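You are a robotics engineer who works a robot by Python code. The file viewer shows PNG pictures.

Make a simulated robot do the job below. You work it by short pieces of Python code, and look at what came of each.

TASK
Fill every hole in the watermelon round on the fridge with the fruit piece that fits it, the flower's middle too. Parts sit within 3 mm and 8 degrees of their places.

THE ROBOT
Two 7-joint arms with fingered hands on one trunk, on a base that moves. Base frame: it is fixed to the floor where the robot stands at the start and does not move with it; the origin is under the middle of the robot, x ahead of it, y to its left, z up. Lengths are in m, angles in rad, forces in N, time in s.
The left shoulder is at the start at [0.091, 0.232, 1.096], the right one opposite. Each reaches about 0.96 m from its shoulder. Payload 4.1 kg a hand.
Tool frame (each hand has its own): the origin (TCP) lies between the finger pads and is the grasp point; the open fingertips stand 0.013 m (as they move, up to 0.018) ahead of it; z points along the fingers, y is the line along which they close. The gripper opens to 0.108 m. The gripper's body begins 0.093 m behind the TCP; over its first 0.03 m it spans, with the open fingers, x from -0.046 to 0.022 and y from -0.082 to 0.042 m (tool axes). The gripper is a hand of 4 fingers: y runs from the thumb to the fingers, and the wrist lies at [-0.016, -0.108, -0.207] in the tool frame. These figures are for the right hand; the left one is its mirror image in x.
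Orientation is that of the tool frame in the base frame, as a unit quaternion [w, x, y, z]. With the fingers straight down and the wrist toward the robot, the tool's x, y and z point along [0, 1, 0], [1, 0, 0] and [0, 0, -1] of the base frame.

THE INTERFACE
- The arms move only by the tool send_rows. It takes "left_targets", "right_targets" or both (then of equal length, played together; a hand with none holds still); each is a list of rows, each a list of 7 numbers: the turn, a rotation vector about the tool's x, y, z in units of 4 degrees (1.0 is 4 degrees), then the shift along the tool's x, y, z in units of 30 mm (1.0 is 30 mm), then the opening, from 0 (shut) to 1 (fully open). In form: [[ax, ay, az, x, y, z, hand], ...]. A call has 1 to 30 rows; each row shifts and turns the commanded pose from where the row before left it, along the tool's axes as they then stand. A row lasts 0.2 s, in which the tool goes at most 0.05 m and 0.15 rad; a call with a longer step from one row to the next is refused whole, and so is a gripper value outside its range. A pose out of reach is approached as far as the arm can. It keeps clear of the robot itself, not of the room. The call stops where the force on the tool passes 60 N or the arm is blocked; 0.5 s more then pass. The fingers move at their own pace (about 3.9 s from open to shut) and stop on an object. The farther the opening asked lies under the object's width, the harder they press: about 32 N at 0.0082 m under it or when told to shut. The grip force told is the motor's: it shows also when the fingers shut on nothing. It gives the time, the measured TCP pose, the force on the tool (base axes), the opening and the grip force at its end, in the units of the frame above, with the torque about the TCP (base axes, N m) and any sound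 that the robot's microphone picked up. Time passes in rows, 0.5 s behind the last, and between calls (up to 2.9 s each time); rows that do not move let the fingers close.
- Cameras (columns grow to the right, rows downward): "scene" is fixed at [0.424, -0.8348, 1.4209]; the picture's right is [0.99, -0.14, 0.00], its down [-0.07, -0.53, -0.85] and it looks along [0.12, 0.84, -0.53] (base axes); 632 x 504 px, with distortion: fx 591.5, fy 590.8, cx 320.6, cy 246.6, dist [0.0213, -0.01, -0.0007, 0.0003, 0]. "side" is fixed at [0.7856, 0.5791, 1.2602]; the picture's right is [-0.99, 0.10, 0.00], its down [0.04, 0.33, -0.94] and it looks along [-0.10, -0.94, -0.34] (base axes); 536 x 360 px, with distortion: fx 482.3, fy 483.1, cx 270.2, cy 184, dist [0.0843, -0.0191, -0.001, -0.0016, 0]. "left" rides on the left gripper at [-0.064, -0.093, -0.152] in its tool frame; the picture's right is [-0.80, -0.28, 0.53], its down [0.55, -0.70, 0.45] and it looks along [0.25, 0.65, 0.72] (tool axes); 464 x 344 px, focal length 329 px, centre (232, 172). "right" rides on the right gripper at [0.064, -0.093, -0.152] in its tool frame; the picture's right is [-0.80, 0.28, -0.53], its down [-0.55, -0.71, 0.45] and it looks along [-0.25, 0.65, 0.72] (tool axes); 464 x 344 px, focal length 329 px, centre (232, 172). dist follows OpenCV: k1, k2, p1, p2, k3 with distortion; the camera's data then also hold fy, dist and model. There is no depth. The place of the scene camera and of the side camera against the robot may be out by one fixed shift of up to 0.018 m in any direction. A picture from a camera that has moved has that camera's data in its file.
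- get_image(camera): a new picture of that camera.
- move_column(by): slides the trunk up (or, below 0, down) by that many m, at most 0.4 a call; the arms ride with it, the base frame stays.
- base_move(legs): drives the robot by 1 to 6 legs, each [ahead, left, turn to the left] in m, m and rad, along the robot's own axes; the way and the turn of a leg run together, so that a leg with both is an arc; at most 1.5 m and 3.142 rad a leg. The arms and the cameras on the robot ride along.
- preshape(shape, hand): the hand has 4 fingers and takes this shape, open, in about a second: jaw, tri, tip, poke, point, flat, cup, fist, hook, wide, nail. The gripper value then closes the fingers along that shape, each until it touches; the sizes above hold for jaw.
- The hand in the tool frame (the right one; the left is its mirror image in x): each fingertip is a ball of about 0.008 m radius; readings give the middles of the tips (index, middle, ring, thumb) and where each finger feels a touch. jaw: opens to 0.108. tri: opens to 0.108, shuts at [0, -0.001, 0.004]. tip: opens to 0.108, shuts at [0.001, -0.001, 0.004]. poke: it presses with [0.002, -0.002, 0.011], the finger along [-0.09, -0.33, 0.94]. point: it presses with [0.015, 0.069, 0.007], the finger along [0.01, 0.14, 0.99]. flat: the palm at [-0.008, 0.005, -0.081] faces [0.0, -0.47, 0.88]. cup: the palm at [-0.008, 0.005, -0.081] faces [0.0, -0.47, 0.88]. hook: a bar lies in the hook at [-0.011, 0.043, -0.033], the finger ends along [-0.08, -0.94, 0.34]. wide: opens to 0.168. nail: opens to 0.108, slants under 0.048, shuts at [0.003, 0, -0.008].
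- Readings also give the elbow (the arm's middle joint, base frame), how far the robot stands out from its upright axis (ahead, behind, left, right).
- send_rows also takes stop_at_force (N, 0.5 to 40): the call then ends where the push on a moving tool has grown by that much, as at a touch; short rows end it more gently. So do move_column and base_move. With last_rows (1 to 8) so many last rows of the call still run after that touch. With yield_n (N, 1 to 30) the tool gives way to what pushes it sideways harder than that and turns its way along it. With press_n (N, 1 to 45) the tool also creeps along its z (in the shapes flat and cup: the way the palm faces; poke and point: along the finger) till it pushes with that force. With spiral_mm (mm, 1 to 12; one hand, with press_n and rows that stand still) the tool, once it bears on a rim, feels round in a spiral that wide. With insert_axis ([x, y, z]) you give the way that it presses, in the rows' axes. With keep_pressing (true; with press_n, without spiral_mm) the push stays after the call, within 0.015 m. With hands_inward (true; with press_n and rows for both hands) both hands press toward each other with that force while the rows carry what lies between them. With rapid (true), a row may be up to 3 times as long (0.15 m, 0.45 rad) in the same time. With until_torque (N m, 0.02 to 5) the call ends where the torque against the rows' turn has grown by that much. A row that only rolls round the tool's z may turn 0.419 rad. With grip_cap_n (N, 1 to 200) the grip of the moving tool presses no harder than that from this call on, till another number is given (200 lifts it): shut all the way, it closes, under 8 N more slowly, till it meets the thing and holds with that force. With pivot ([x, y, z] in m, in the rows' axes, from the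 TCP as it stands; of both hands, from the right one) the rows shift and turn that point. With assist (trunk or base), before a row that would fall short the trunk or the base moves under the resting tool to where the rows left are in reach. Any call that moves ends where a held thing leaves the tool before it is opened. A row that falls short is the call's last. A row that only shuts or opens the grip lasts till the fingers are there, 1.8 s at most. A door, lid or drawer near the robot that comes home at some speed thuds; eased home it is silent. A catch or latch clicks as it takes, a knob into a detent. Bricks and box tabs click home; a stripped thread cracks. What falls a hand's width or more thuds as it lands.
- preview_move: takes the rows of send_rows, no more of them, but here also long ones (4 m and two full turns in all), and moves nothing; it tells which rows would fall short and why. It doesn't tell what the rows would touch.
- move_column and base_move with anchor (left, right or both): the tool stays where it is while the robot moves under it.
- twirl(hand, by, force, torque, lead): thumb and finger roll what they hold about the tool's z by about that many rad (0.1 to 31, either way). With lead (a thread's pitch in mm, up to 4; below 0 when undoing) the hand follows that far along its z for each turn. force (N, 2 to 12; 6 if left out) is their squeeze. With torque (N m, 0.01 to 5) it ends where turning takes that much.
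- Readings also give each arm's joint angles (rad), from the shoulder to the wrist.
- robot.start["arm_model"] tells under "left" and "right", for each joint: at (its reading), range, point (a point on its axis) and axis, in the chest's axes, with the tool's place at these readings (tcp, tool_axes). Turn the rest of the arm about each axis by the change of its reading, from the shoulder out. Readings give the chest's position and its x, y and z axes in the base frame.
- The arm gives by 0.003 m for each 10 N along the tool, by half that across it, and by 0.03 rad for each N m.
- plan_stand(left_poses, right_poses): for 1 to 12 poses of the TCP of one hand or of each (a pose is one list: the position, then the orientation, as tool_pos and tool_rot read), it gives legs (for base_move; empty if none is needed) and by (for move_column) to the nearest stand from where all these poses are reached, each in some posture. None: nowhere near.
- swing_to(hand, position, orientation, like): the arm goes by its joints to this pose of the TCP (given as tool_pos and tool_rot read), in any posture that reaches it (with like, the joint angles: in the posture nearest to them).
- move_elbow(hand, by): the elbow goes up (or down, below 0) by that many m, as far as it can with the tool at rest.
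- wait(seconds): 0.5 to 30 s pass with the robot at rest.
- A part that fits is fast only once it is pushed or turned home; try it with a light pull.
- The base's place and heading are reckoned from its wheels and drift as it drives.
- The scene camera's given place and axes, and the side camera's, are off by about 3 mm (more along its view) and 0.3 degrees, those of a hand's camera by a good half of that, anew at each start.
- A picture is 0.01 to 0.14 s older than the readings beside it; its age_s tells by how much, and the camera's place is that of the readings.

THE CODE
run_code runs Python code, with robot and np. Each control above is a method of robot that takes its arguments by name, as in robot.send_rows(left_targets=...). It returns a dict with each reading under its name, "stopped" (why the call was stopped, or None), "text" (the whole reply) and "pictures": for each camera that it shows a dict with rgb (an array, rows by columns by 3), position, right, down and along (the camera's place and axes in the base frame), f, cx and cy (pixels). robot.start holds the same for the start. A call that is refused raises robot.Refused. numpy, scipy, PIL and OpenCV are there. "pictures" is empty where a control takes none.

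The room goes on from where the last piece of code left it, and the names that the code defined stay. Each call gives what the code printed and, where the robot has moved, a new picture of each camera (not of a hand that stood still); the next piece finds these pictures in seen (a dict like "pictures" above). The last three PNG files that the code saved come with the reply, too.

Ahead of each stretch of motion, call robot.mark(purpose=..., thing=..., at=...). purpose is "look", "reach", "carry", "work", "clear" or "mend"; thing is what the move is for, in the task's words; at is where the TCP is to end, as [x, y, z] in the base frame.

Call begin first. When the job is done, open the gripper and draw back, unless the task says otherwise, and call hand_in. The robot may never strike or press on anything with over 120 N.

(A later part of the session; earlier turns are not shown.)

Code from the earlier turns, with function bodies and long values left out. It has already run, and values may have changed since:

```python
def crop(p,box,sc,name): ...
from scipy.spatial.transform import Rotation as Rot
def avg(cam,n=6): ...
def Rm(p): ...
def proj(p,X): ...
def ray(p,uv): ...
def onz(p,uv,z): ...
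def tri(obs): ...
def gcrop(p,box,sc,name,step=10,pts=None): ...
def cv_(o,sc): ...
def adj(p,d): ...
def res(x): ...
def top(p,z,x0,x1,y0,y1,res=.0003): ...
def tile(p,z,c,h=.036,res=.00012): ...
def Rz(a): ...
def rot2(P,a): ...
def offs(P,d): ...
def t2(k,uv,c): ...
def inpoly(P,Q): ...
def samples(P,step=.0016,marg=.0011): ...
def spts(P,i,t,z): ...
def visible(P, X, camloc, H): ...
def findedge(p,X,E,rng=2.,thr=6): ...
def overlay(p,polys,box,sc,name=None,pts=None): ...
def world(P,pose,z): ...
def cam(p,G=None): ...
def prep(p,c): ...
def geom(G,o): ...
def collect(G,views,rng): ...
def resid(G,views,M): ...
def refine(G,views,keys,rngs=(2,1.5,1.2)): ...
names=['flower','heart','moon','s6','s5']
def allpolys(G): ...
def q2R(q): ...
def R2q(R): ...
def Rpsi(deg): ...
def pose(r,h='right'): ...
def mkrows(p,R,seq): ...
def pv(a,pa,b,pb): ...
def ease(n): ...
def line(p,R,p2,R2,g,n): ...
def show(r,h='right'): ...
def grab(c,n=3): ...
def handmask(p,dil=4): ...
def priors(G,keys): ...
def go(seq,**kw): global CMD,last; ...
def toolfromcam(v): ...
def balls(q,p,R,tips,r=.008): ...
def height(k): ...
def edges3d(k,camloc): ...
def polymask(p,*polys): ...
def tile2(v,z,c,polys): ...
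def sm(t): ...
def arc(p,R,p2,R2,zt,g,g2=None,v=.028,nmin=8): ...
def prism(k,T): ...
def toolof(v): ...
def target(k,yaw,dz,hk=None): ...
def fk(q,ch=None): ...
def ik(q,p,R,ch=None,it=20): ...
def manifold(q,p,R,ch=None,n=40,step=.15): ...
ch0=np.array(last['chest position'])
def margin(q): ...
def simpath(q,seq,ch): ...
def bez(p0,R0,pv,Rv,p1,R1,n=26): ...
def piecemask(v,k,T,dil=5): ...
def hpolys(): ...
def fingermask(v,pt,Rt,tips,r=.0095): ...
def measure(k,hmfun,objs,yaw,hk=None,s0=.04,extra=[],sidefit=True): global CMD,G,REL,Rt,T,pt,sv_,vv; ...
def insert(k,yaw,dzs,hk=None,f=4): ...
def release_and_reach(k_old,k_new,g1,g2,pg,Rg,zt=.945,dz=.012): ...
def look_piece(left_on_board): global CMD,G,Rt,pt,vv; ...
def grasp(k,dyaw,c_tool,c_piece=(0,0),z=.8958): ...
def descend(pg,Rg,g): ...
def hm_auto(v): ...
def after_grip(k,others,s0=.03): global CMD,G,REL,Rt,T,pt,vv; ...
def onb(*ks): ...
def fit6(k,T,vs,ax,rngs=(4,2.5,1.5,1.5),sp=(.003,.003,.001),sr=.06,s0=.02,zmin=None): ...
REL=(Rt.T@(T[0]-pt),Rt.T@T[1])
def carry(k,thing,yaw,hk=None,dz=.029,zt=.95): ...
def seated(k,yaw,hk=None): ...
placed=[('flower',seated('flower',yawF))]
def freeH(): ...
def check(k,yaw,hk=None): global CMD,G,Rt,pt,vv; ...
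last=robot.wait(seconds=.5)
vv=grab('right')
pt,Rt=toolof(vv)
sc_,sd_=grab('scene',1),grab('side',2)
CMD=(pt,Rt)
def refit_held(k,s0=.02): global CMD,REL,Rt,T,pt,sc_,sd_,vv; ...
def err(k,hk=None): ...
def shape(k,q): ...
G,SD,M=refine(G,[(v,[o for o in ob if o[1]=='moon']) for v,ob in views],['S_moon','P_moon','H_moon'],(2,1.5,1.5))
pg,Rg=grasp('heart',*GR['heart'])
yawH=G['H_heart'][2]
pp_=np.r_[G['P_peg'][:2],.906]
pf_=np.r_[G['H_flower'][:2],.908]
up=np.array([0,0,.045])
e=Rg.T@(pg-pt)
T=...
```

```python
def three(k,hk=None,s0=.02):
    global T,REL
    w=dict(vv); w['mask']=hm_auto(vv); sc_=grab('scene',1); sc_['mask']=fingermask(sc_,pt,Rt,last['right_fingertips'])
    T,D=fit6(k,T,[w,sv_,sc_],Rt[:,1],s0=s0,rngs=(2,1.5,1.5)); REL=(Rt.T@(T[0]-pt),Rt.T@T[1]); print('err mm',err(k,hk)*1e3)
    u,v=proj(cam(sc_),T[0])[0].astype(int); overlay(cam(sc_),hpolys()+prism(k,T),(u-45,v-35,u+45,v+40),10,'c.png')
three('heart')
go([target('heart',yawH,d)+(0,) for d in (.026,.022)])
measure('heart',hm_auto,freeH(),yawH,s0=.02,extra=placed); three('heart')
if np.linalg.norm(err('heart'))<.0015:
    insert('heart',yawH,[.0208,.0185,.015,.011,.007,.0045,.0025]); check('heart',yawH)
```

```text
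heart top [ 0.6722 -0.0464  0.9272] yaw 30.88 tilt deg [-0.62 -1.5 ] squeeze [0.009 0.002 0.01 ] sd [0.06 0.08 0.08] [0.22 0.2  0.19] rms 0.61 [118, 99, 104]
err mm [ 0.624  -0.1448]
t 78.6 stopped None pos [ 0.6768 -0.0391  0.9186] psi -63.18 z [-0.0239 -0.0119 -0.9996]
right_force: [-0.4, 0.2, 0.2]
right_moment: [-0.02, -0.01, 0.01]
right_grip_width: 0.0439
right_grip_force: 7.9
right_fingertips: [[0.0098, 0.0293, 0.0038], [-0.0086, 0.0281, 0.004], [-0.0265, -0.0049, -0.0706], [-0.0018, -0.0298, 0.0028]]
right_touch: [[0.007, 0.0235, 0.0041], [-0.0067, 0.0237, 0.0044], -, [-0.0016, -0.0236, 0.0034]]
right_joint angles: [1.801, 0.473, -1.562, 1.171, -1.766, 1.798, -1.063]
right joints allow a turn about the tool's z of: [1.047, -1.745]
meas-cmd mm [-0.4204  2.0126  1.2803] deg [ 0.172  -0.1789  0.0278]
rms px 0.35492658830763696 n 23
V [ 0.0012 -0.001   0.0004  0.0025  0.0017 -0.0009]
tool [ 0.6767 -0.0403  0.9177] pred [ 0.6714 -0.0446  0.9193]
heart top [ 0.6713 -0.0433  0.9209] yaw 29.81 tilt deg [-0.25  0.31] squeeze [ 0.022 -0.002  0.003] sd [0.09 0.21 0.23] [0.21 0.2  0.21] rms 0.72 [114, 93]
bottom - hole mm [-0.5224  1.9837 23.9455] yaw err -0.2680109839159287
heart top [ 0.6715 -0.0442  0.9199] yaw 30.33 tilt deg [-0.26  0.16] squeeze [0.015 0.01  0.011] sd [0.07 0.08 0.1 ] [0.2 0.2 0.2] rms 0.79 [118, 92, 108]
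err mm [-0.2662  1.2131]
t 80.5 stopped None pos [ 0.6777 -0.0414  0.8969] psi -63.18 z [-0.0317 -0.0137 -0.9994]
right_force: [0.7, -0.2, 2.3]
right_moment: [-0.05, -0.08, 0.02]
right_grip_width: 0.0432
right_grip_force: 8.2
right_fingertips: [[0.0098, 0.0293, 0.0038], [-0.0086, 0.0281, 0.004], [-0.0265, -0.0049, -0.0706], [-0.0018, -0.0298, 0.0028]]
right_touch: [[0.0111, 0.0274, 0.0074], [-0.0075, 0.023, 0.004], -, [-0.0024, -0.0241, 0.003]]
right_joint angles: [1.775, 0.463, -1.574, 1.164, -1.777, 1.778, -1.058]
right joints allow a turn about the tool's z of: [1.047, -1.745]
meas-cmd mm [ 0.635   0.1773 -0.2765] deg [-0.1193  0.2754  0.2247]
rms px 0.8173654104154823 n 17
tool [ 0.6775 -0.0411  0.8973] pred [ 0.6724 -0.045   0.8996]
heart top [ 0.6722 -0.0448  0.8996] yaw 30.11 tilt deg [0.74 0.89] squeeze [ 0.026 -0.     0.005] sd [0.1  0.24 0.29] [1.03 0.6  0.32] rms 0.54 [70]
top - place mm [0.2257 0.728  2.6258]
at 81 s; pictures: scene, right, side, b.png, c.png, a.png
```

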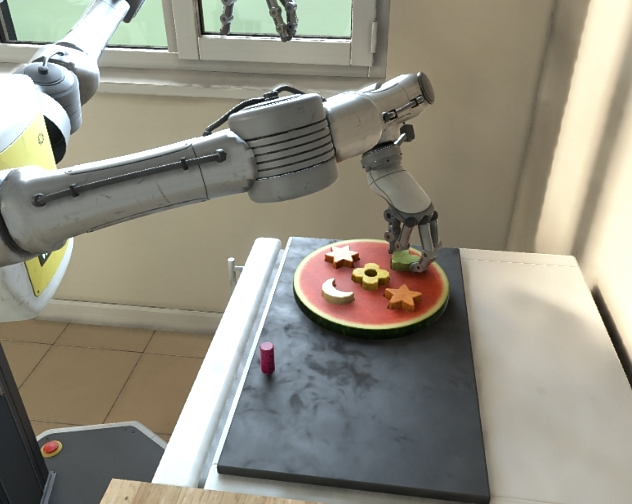

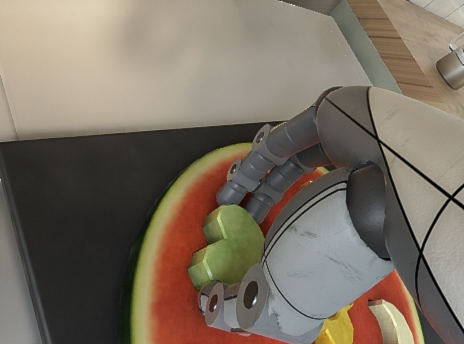

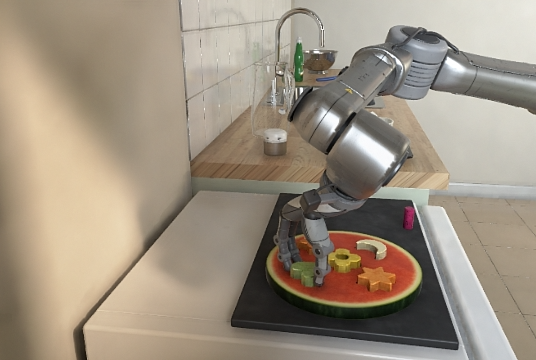

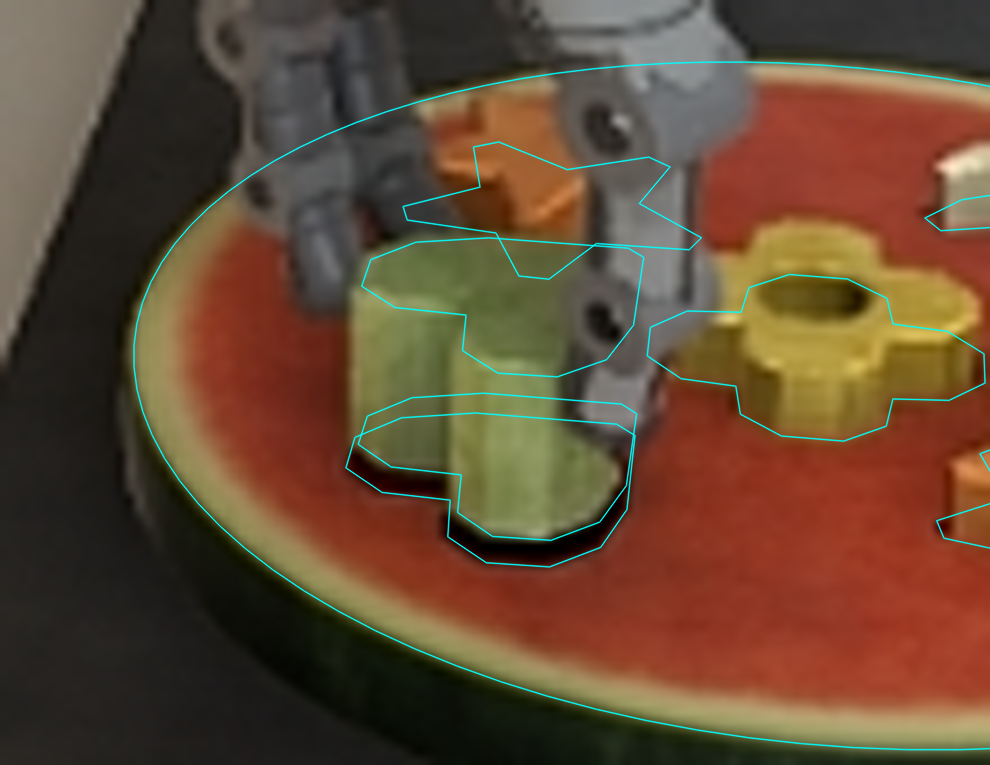

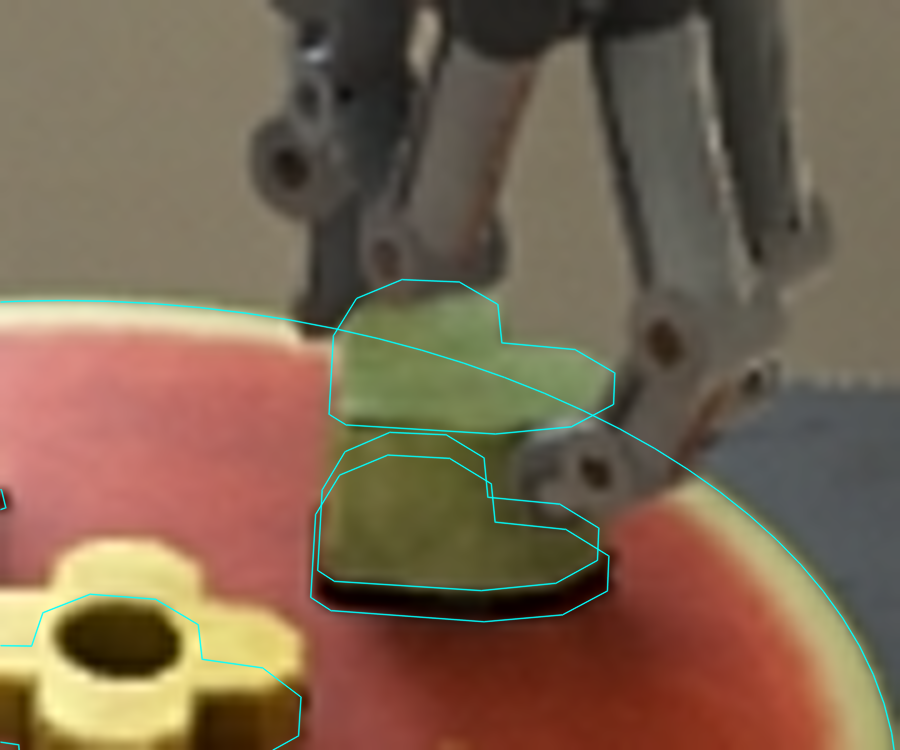

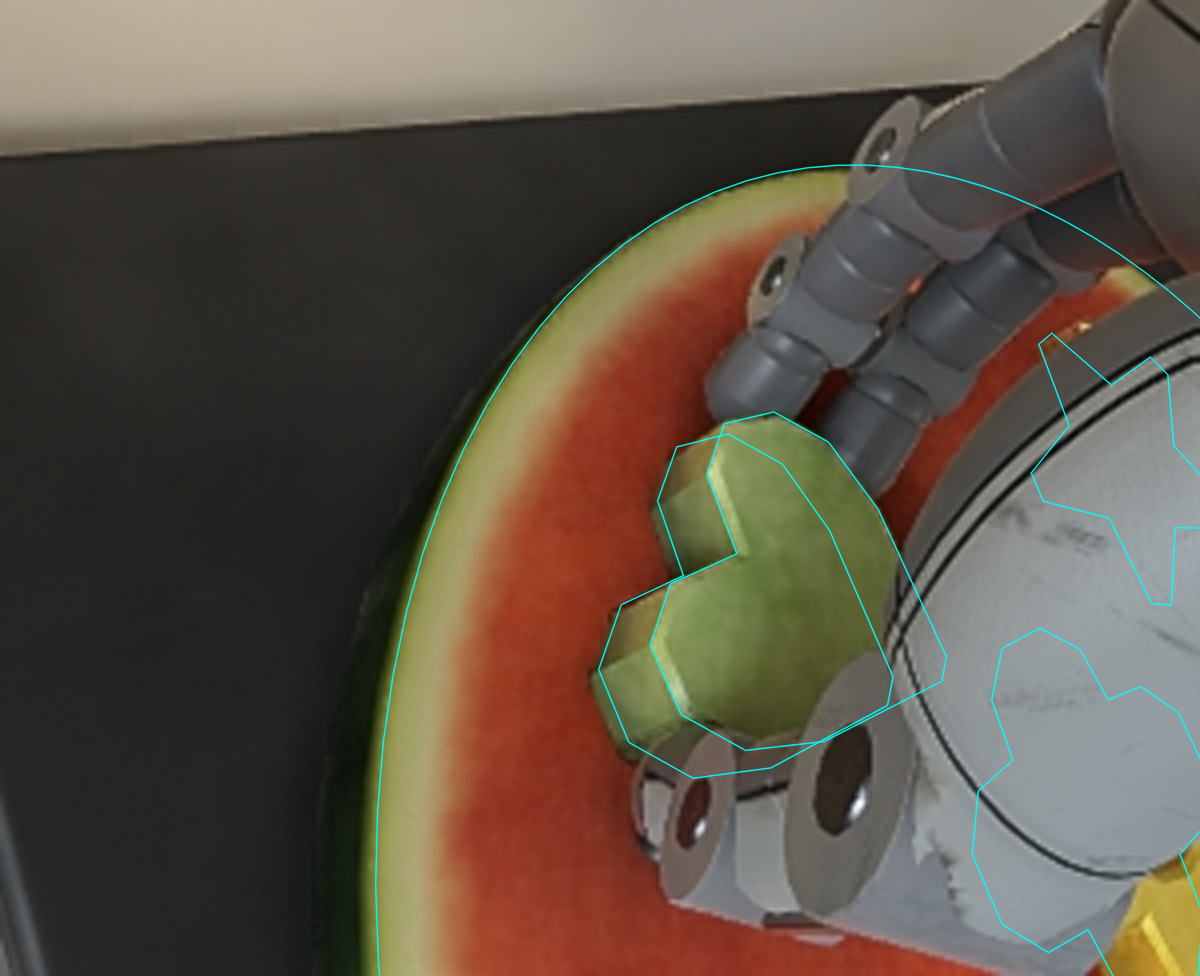

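```python
for ps in (-10,0,10,20):
    way=[(CMD[0]+up,CMD[1],.58),(pp_+up,Rpsi(ps),.3),(pp_,Rpsi(ps),.3),(pp_+up,Rpsi(ps),.3),(pf_+up,Rpsi(ps),.3),(pf_,Rpsi(ps),.3)]
    print(ps,robot.preview_move(right_targets=mkrows(*CMD,way))['text'].split('\n')[0])
    q=np.array(last['right_joint angles']); a_=CMD
    for i,w_ in enumerate(way):
        q,m,j,mx,sv=simpath(q,line(a_[0],a_[1],w_[0],w_[1],0,10),ch0); a_=w_
        if i in(2,5): print('  ',q.round(2),round(m,2),j,fk(q)[3][3])
```

```text
-10 every row is in reach
   [ 1.7   1.47 -1.52  2.48 -1.99  1.33 -1.5 ] 0.04 4 [ 0.2688 -0.5458  1.2211]
   [ 1.74  0.88 -1.52  1.83 -1.96  1.34 -1.57] 0.64 6 [ 0.4234 -0.3874  1.2083]
0 every row is in reach
   [ 1.67  1.54 -1.52  2.47 -1.99  1.19 -1.72] 0.05 4 [ 0.2441 -0.5598  1.2172]
   [ 1.72  0.93 -1.51  1.85 -1.96  1.22 -1.74] 0.66 4 [ 0.4154 -0.4048  1.2057]
10 every row is in reach
   [ 1.64  1.61 -1.52  2.44 -1.95  1.04 -1.96] 0.07 4 [ 0.2218 -0.5705  1.2131]
   [ 1.7   0.98 -1.51  1.85 -1.93  1.1  -1.93] 0.66 4 [ 0.4076 -0.4205  1.202 ]
20 every row is in reach
   [ 1.61  1.66 -1.53  2.4  -1.86  0.89 -2.23] 0.11 4 [ 0.2042 -0.5781  1.209 ]
   [ 1.68  1.01 -1.51  1.84 -1.86  0.98 -2.16] 0.68 4 [ 0.4005 -0.434   1.1973]
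at 81 s; pictures: scene, side
```

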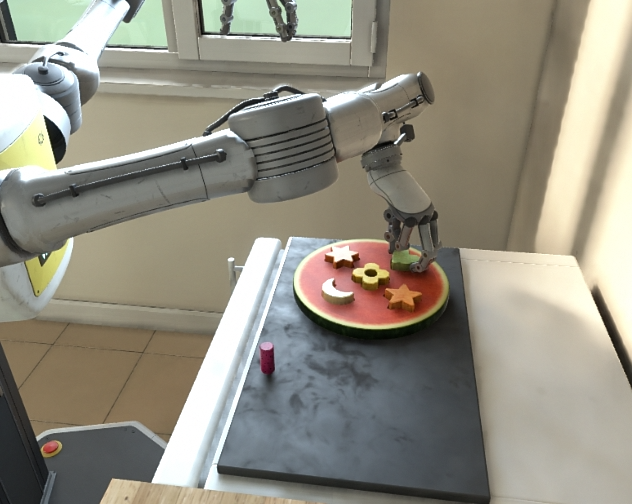

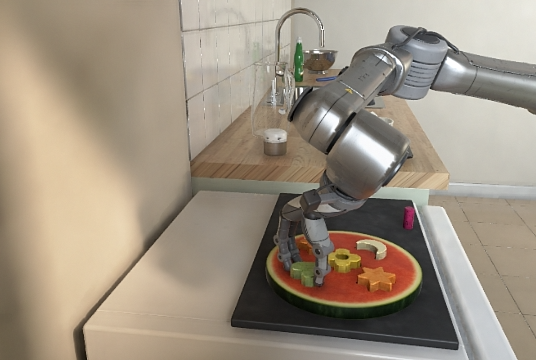

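```python
placed.append(('heart',seated('heart',yawH)))
zt_peg=G['z'][0]+height('peg'); print(zt_peg)
pg,Rg=grasp('peg',12,(-.0003,.0018),z=zt_peg-.0013)
release_and_reach('heart piece',"peg for the flower's middle",.56,.3,pg,Rg,zt=.945,dz=.02)
look_piece(['peg'])
print('to go (tool mm)',Rg.T@(pg-pt)*1e3)
```

```text
0.9073168467408256
every row is in reach
t 82.4 stopped None pos [ 0.6778 -0.0415  0.8967] psi -63.04 z [-0.0321 -0.0118 -0.9994]
right_force: [-1.1, 0.8, 0.6]
right_moment: [0.01, -0.03, -0.01]
right_grip_width: 0.0619
right_grip_force: 0.1
right_fingertips: [[0.0084, 0.0401, 0.0036], [-0.0091, 0.0381, 0.0041], [-0.0276, -0.0067, -0.0596], [-0.0037, -0.0389, 0.003]]
right_touch: [[0.0126, 0.042, 0.0134], -, -, -]
right_joint angles: [1.775, 0.463, -1.574, 1.164, -1.777, 1.778, -1.059]
right joints allow a turn about the tool's z of: [1.047, -1.745]
meas-cmd mm [ 0.2517 -0.4107 -1.573 ] deg [0.0845 0.0834 0.1925]
t 86.8 stopped None pos [ 0.4346 -0.2404  0.9239] psi 11.77 z [-0.0075  0.0035 -1.    ]
right_force: [0.7, 0.2, -0.1]
right_moment: [0.02, 0.01, 0.01]
right_grip_width: 0.0346
right_grip_force: 0.1
right_fingertips: [[0.0095, 0.0243, 0.0028], [-0.0086, 0.0244, 0.0032], [-0.0269, -0.0084, -0.0601], [-0.0019, -0.025, 0.0039]]
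right_joint angles: [1.686, 1.641, -1.511, 2.445, -1.866, 1.033, -2.03]
right joints allow a turn about the tool's z of: [5.585, -0.524]
meas-cmd mm [-1.1931  0.1146 -1.3168] deg [ 0.1994  0.4283 -0.2322]
rms px 0.25853090067028606 n 22
V [ 0.0003  0.0002 -0.0001 -0.0005  0.0003 -0.    ]
tool [ 0.4347 -0.2421  0.9234] psi 11.631299039102542 read [ 0.4346 -0.2404  0.9239]
to go (tool mm) [ 1.3731  1.4022 18.1922]
at 87 s; pictures: scene, right, side, a.png
```

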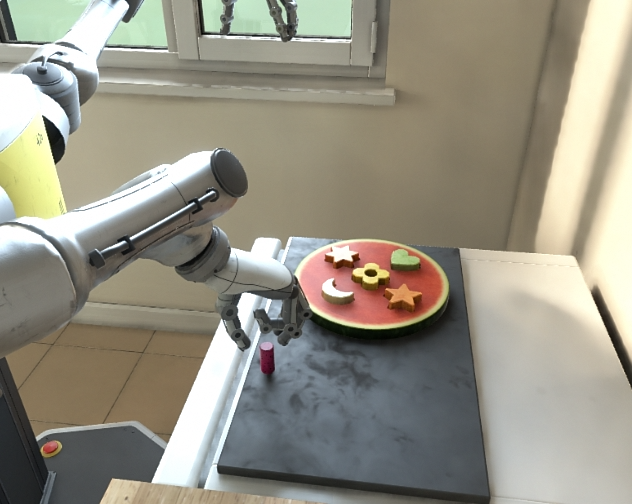

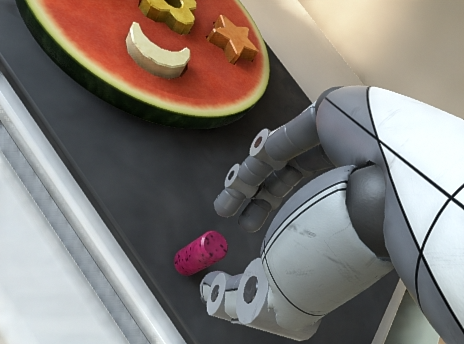

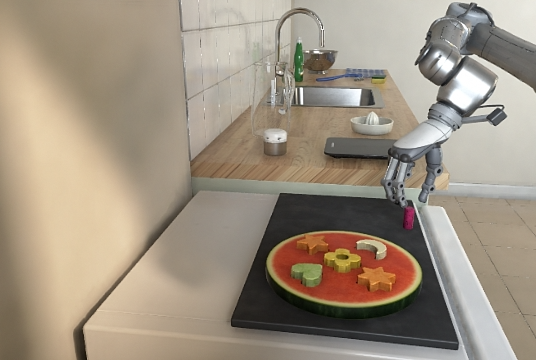

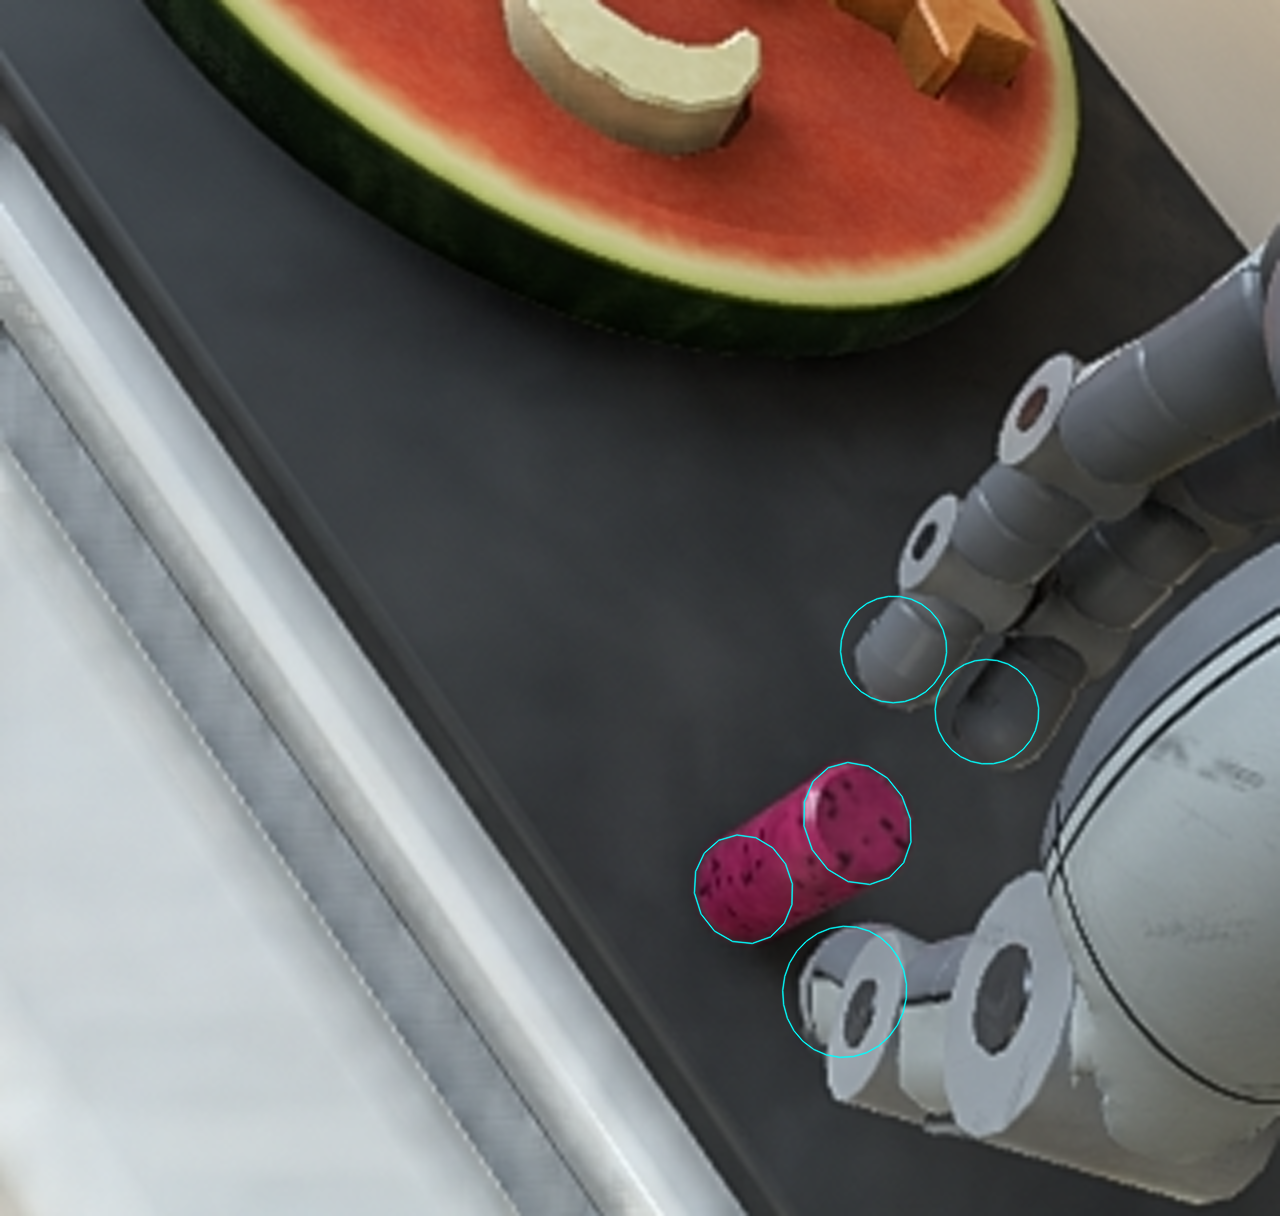

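```python
def survey(pl):
    vs=[grab('scene',2),grab('side',3)]; l=grab('left',3); G['V_'+l['id']]=G['V_2'].copy(); out={}
    m=np.zeros((504,632),bool); m[250:,:312]=True; vs[0]['mask']=m
    G2,_,_=refine(G,[(v,[('H','disc')]) for v in vs],['H_disc'],(2,1.5)); print('melon shift mm',(G2['H_disc']-G['H_disc'])[:2]*1e3)
    for k,T0 in pl:
        TT,D=fit6(k,T0,vs,np.array([1.,0,0]),rngs=(2.5,1.5,1.5),s0=0,sp=(.003,.003,.003),zmin=G['z'][1]+.001 if k!='peg' else G['z'][2]+.001); out[k]=TT
        print('    off mm',(TT[0]-T0[0])*1e3,'deg',np.degrees(Rot.from_matrix(TT[1]@T0[1].T).as_rotvec()))
    overlay(cam(vs[0]),[prism(k,T0)[0] for k,T0 in pl],(290,230,460,345),7,'b.png'); overlay(cam(vs[1]),[prism(k,T0)[0] for k,T0 in pl],(260,220,430,325),7,'c.png')
    return out
S_=survey(placed)
descend(pg,Rg,.3); look_piece(['peg']); e=Rg.T@(pg-pt); print('to go (tool mm)',e*1e3)
```

```text
rms px 0.17762420832466297 n 170
melon shift mm [ 0.1754 -0.1475]
flower top [ 0.6093 -0.0819  0.8972] yaw 75.68 tilt deg [-0.2   0.84] squeeze [ 0.001  0.    -0.   ] sd [0.07 0.1  0.06] [0.19 0.22 0.29] rms 0.55 [172, 172]
    off mm [0.806  0.1277 0.2128] deg [-0.8383 -0.196   0.7602]
s5 top [ 0.6451 -0.1427  0.8973] yaw -0.65 tilt deg [0.66 1.69] squeeze [ 0.001  0.    -0.   ] sd [0.09 0.11 0.07] [0.27 0.26 0.23] rms 0.63 [156, 154]
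    off mm [1.5671 0.0162 0.3168] deg [-1.6924  0.662   0.2285]
s6 top [ 0.5734 -0.0211  0.8972] yaw 58.02 tilt deg [0.07 1.05] squeeze [ 0.001  0.    -0.   ] sd [0.08 0.1  0.06] [0.22 0.22 0.22] rms 0.61 [160, 160]
    off mm [-0.2878  0.3177  0.2734] deg [-1.0495  0.0813  1.0716]
moon top [ 0.5466 -0.1168  0.8971] yaw 30.08 tilt deg [-0.08  0.75] squeeze [0. 0. 0.] sd [0.1  0.14 0.07] [0.26 0.34 0.43] rms 0.49 [124, 124]
    off mm [-0.3237  1.0859  0.1664] deg [-0.7546 -0.0778 -0.1154]
heart top [ 0.6716 -0.0458  0.8972] yaw 30.74 tilt deg [0.67 0.93] squeeze [-0. -0.  0.] sd [0.07 0.11 0.07] [0.22 0.31 0.34] rms 0.43 [118, 122]
    off mm [-0.3209 -0.3051  0.2476] deg [-0.9253  0.6738  0.6643]
t 87.9 stopped None pos [ 0.4359 -0.2382  0.9071] psi 12.18 z [ 0.0041  0.0019 -1.    ]
right_force: [0.4, -0.5, -0.5]
right_moment: [-0.01, 0.0, 0.02]
right_grip_width: 0.0346
right_grip_force: 0.1
right_fingertips: [[0.0095, 0.0243, 0.0028], [-0.0086, 0.0244, 0.0032], [-0.0269, -0.0084, -0.0601], [-0.0019, -0.025, 0.0039]]
right_joint angles: [1.693, 1.616, -1.571, 2.457, -1.941, 1.009, -1.979]
right joints allow a turn about the tool's z of: [5.585, -0.524]
meas-cmd mm [0.1069 2.3146 1.8832] deg [ 0.106  -0.2333  0.1792]
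rms px 0.27694391919552314 n 21
V [-0.0004  0.0001 -0.0002 -0.0002 -0.0009  0.0002]
tool [ 0.4363 -0.2401  0.9057] psi 12.101274716334089 read [ 0.4359 -0.2382  0.9071]
to go (tool mm) [-0.2656 -0.579   0.476 ]
at 88 s; pictures: scene, right, side, b.png, c.png, a.png
```

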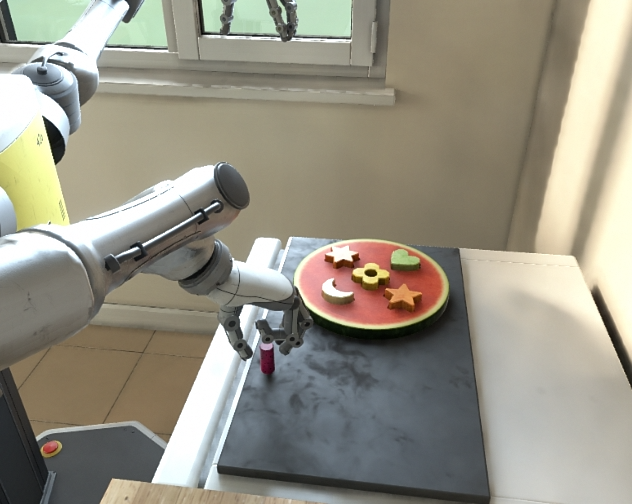

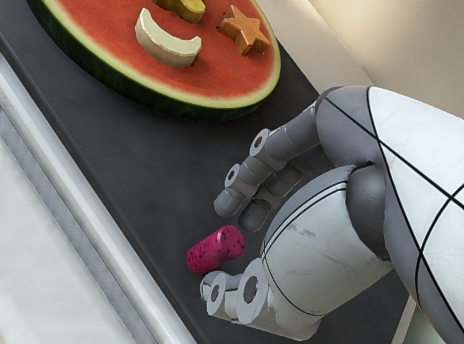

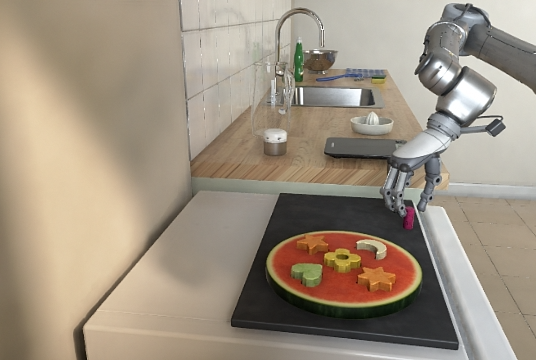

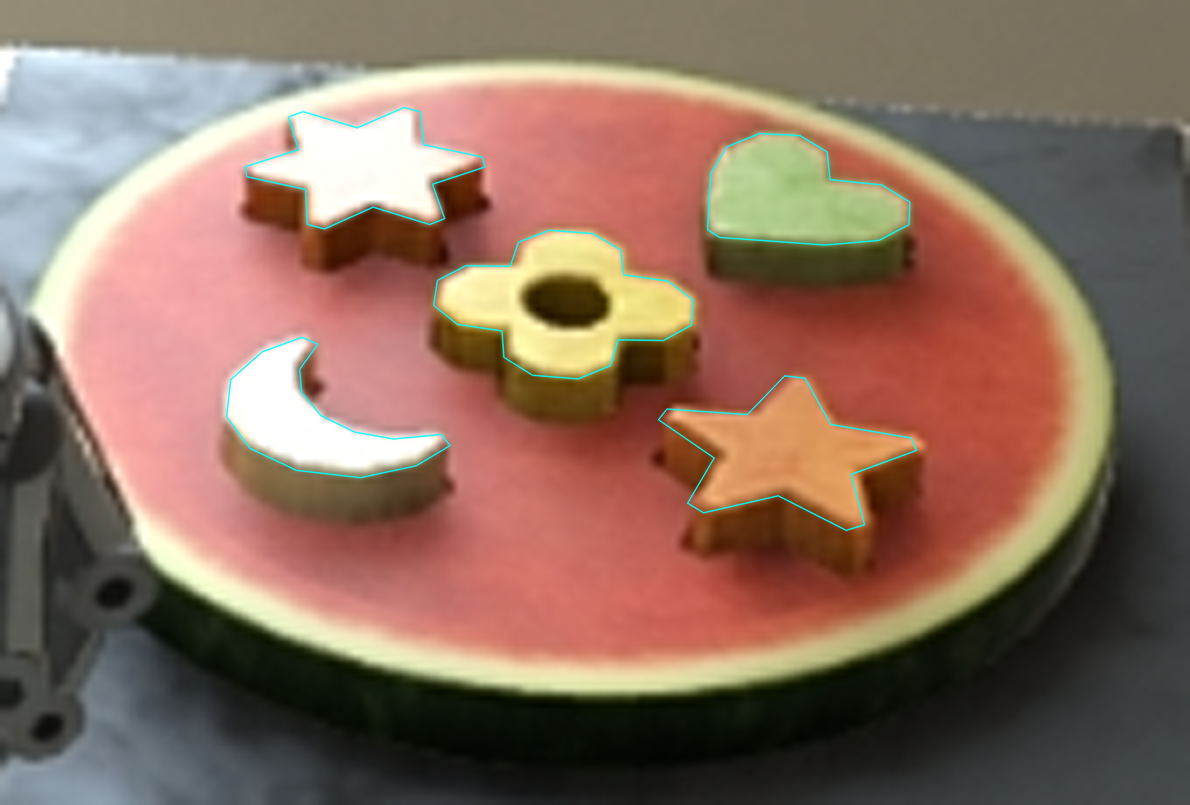

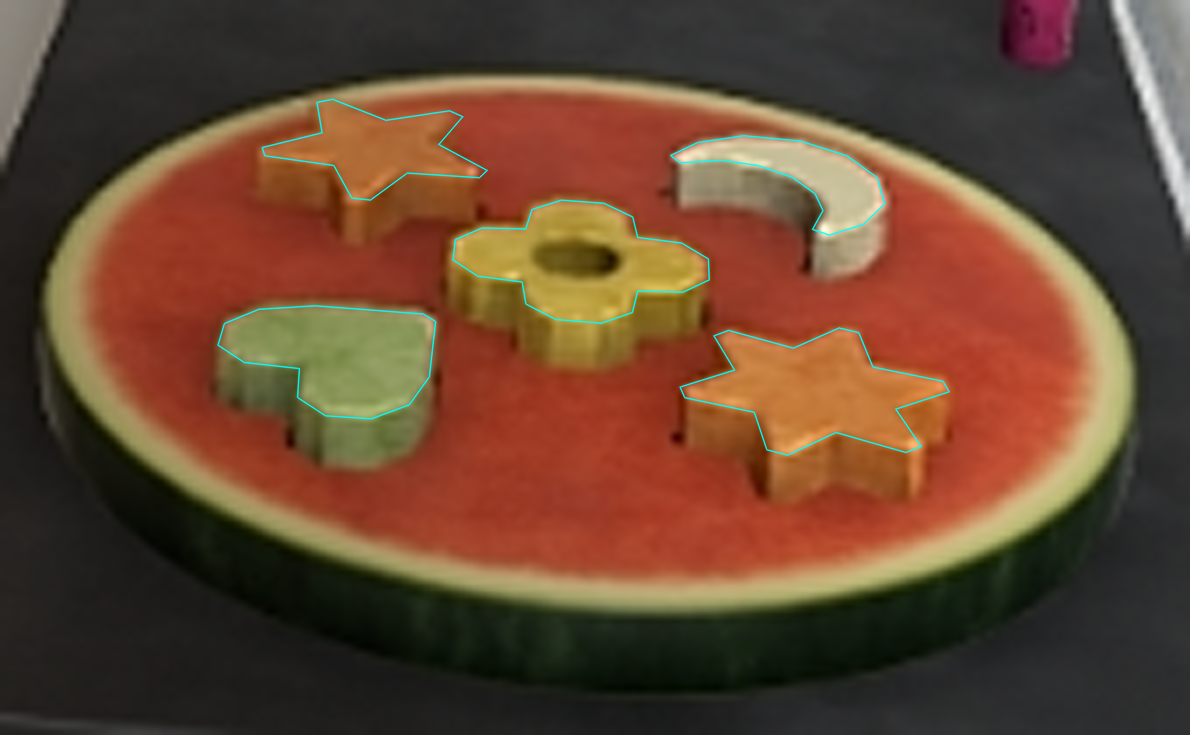

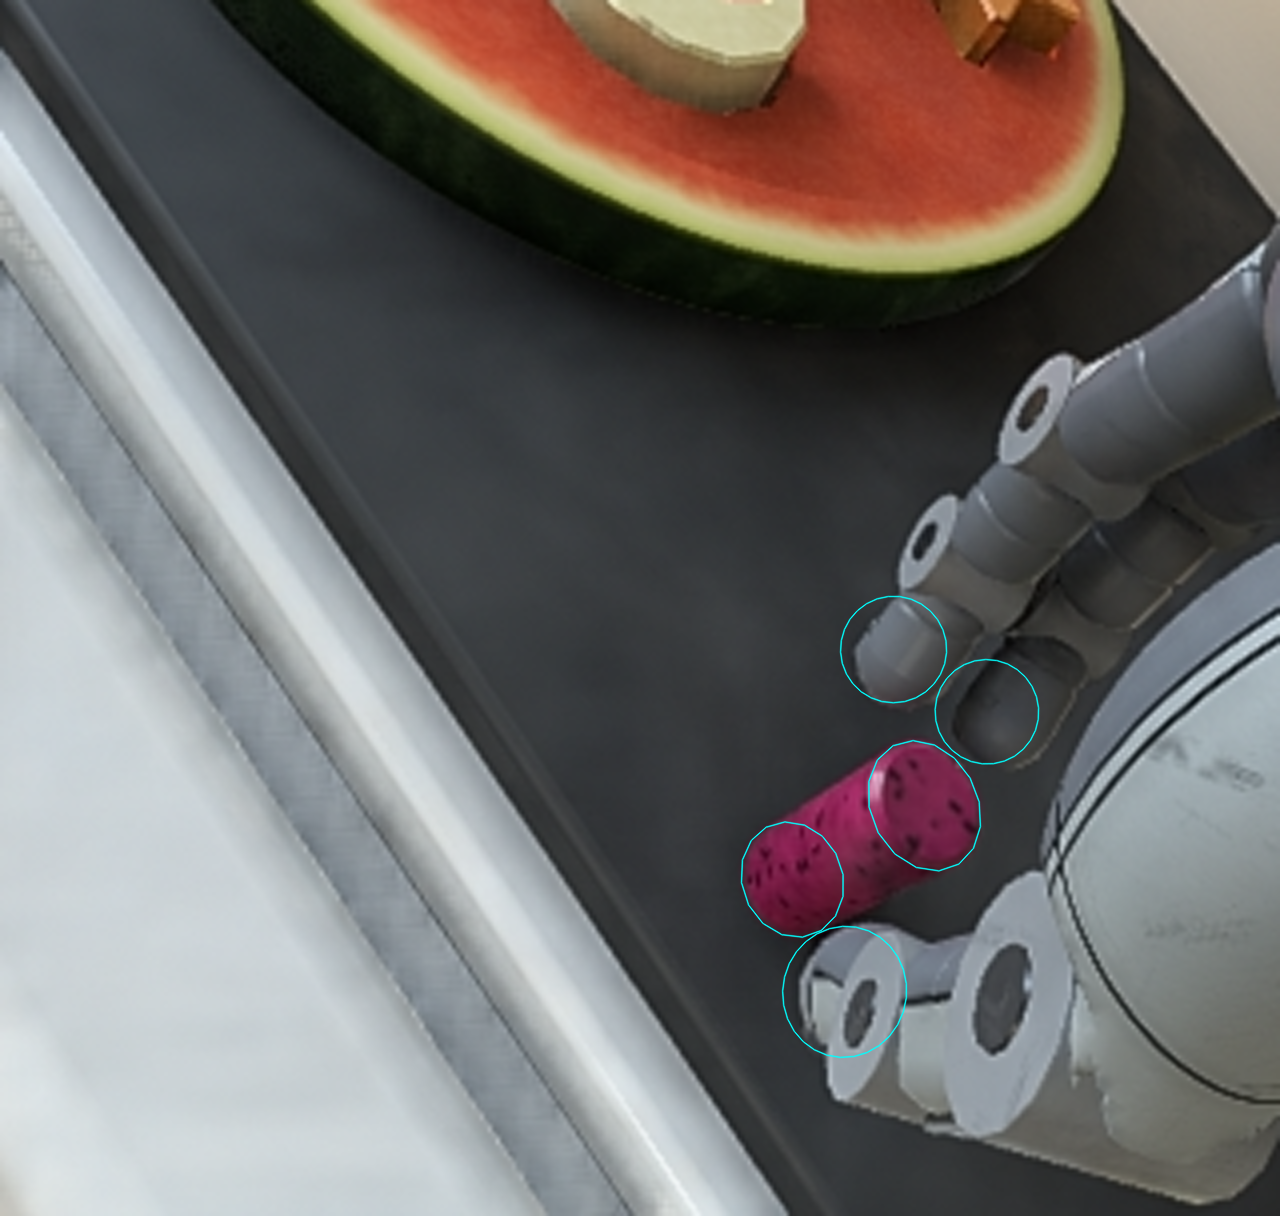

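```python
go([(pt,Rt,0)]*2,grip_cap_n=6)
T=(np.r_[G['P_peg'][:2],zt_peg],np.eye(3))
refit_held('peg',.03)
```

```text
t 90.0 stopped None pos [ 0.4356 -0.2386  0.9068] psi 12.18 z [ 0.0041  0.0019 -1.    ]
right_force: [0.0, 0.6, -1.2]
right_mean force: [0.07, -0.14, 0.28]
right_moment: [0.0, -0.03, 0.03]
right_grip_width: 0.0105
right_grip_force: 6.2
right_fingertips: [[0.009, 0.0114, 0.0052], [-0.0099, 0.0101, 0.0045], [-0.0271, -0.0068, -0.067], [0.0007, -0.0171, 0.0024]]
right_touch: [[0.0057, 0.0064, 0.0047], [-0.0054, 0.0051, 0.004], -, [-0.0004, -0.01, 0.0028]]
right_joint angles: [1.691, 1.616, -1.571, 2.457, -1.943, 1.007, -1.981]
right joints allow a turn about the tool's z of: [5.585, -0.524]
meas-cmd mm [-0.7042  1.5344  1.1072] deg [ 0.1438 -0.0906  0.0782]
peg top [ 0.4342 -0.2421  0.9084] yaw -2.43 tilt deg [-4.68 -0.69] squeeze [0.052 0.001 0.002] sd [0.2  0.1  0.15] [0.29 0.35 3.86] rms 0.74 [47, 43, 47]
rel [-0.0012 -0.0022 -0.003 ]
at 90 s; pictures: scene, right, side, a.png, b.png
```

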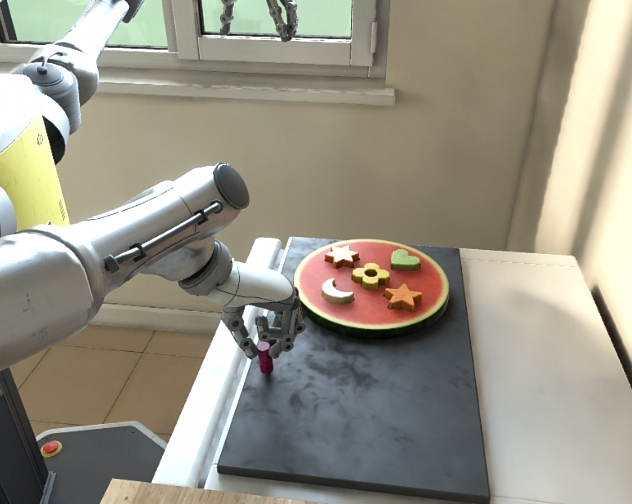

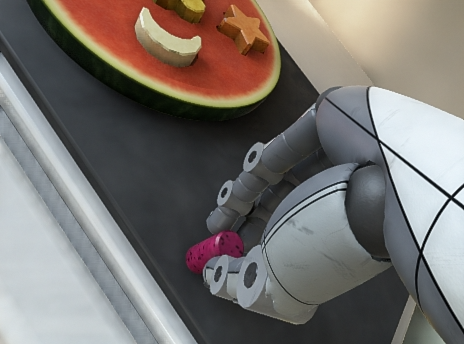

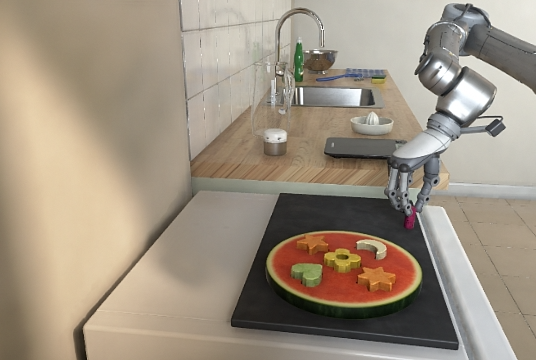

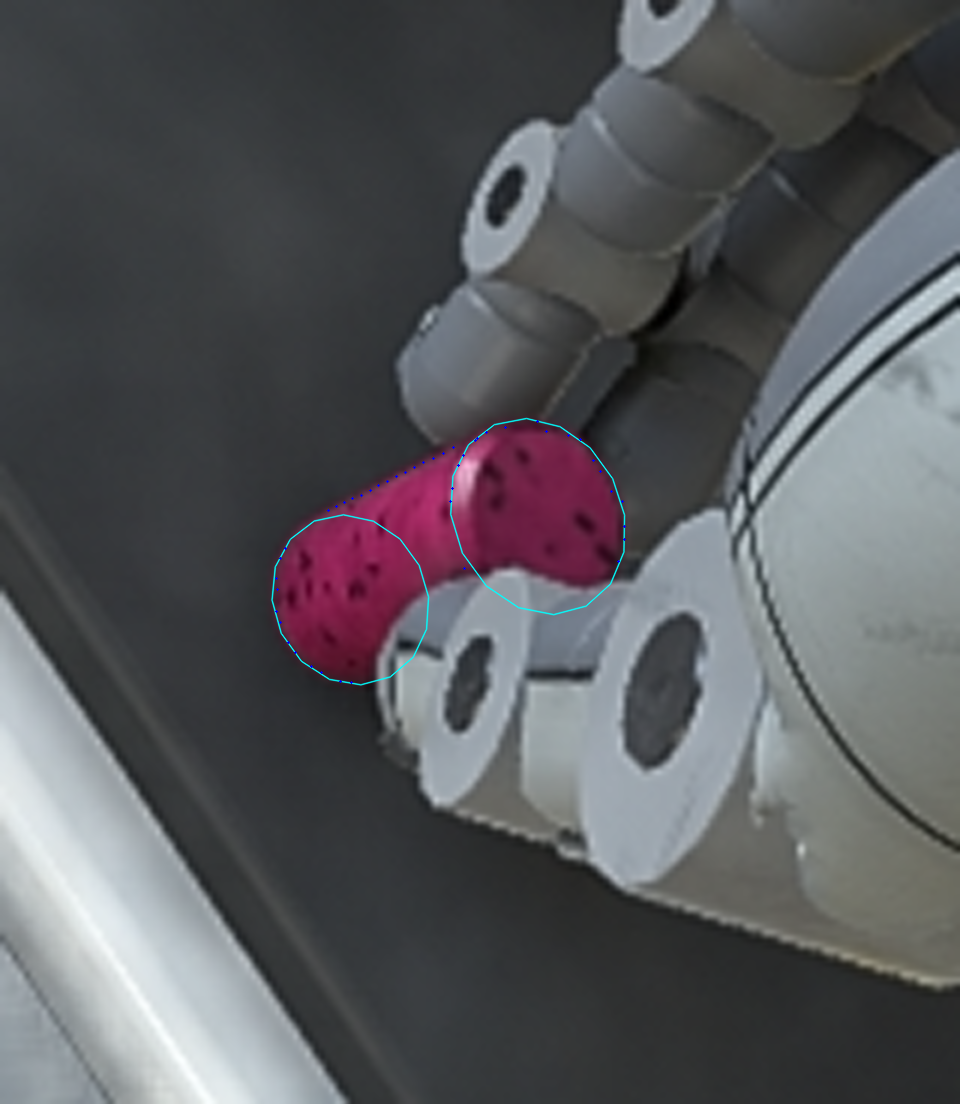

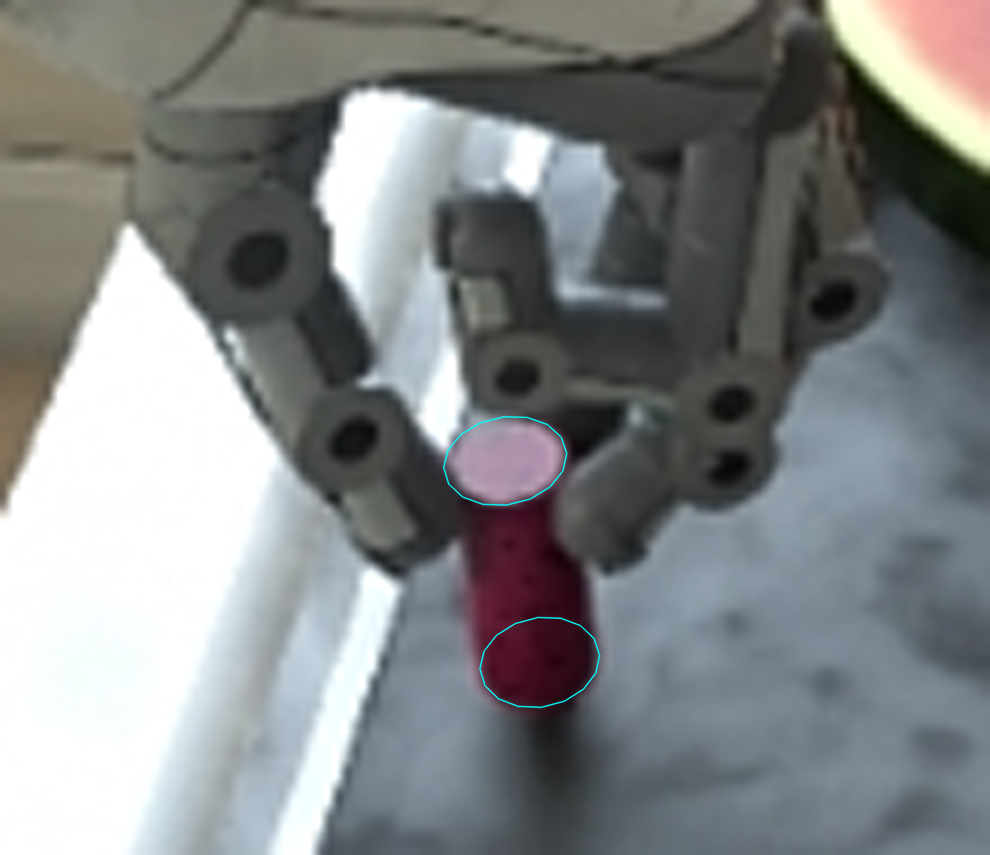

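```python
for k,TT in S_.items(): G['P_'+k]=np.r_[TT[0][:2],np.arctan2(TT[1][1,0],TT[1][0,0])]
G['H_bore']=G['P_flower'].copy()
yawP=np.arctan2(T[1][1,0],T[1][0,0])
carry('peg',"peg for the flower's middle",yawP,hk='bore',dz=.044,zt=.962)
def measure_peg(rngs=(6,4,2.5,1.5,1.5),zmin=None):
    global G,REL,CMD,T,pt,Rt,vv,sv_,sc_
    vv=grab('right'); pt,Rt=toolof(vv); T=(pt+Rt@REL[0],Rt@REL[1])
    vv['mask']=handmask(vv)|piecemask(vv,'peg',T,9)|fingermask(vv,pt,Rt,last['right_fingertips'],.011)
    G,SD,M=refine(G,[(vv,[('P',k) for k in names+['bore']]+[('H','disc')])],['V_'+vv['id']],(5,3,2,1.5)); print('V',G['V_'+vv['id']])
    pt,Rt=toolof(vv); T=(pt+Rt@REL[0],Rt@REL[1]); print('tool',pt,'pred',T[0])
    w=dict(vv); w['mask']=hm_auto(vv); sv_=grab('side',3); sc_=grab('scene',1)
    for v in (sv_,sc_): v['mask']=fingermask(v,pt,Rt,last['right_fingertips'],.008)
    T,D=fit6('peg',T,[w,sv_],Rt[:,1],s0=.04,rngs=rngs,sr=np.array([.1,.1,.001]),zmin=zmin)
    REL=(Rt.T@(T[0]-pt),Rt.T@T[1]); CMD=(pt,Rt); bot=T[0]-T[1][:,2]*height('peg')
    print('rel',REL[0],'bottom - bore mm',(bot-np.r_[G['H_bore'][:2],G['z'][0]])*1e3)
    L=[world(*geom(G,('P',k))) for k in names+['bore']]+prism('peg',T)
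    overlay(cam(vv),L,(130,170,290,330),7,'a.png',D[0][1])
    for v,n in((sv_,'b.png'),(sc_,'c.png')):
        u,v_=proj(cam(v),bot)[0].astype(int); overlay(cam(v),L,(u-40,v_-50,u+40,v_+25),12,n)
measure_peg()
```

```text
t 93.3 stopped None pos [ 0.6103 -0.0782  0.9496] psi 12.12 z [-0.0741 -0.0121 -0.9972]
right_force: [0.4, -0.5, 0.2]
right_moment: [0.0, -0.04, 0.01]
right_grip_width: 0.01
right_grip_force: 5.6
right_fingertips: [[0.0091, 0.0116, 0.0046], [-0.0098, 0.0113, 0.0037], [-0.0279, -0.0041, -0.0716], [0.0002, -0.0159, 0.0023]]
right_touch: [[0.006, 0.0064, 0.0054], [-0.0062, 0.0059, 0.0036], -, [0.0005, -0.0094, 0.0031]]
right_joint angles: [1.785, 0.986, -1.524, 1.778, -1.728, 1.112, -2.094]
right joints allow a turn about the tool's z of: [5.76, -0.524]
meas-cmd mm [-0.7156  2.0477  1.4739] deg [ 0.0424 -0.286   0.0401]
rms px 0.29556273240255776 n 244
V [-0.0001 -0.0002 -0.0012 -0.0019  0.0004  0.0007]
tool [ 0.609  -0.0794  0.9492] pred [ 0.6073 -0.0811  0.9523]
peg top [ 0.6082 -0.0814  0.9508] yaw -2.57 tilt deg [2.4 1.5] squeeze [ 0.052 -0.     0.003] sd [0.23 0.12 0.22] [0.22 0.42 0.06] rms 0.62 [49, 48]
rel [-0.0017 -0.0013 -0.0015] bottom - bore mm [-2.8058 -0.5334 43.5089]
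at 93 s; pictures: scene, right, side, a.png, b.png, c.png
```

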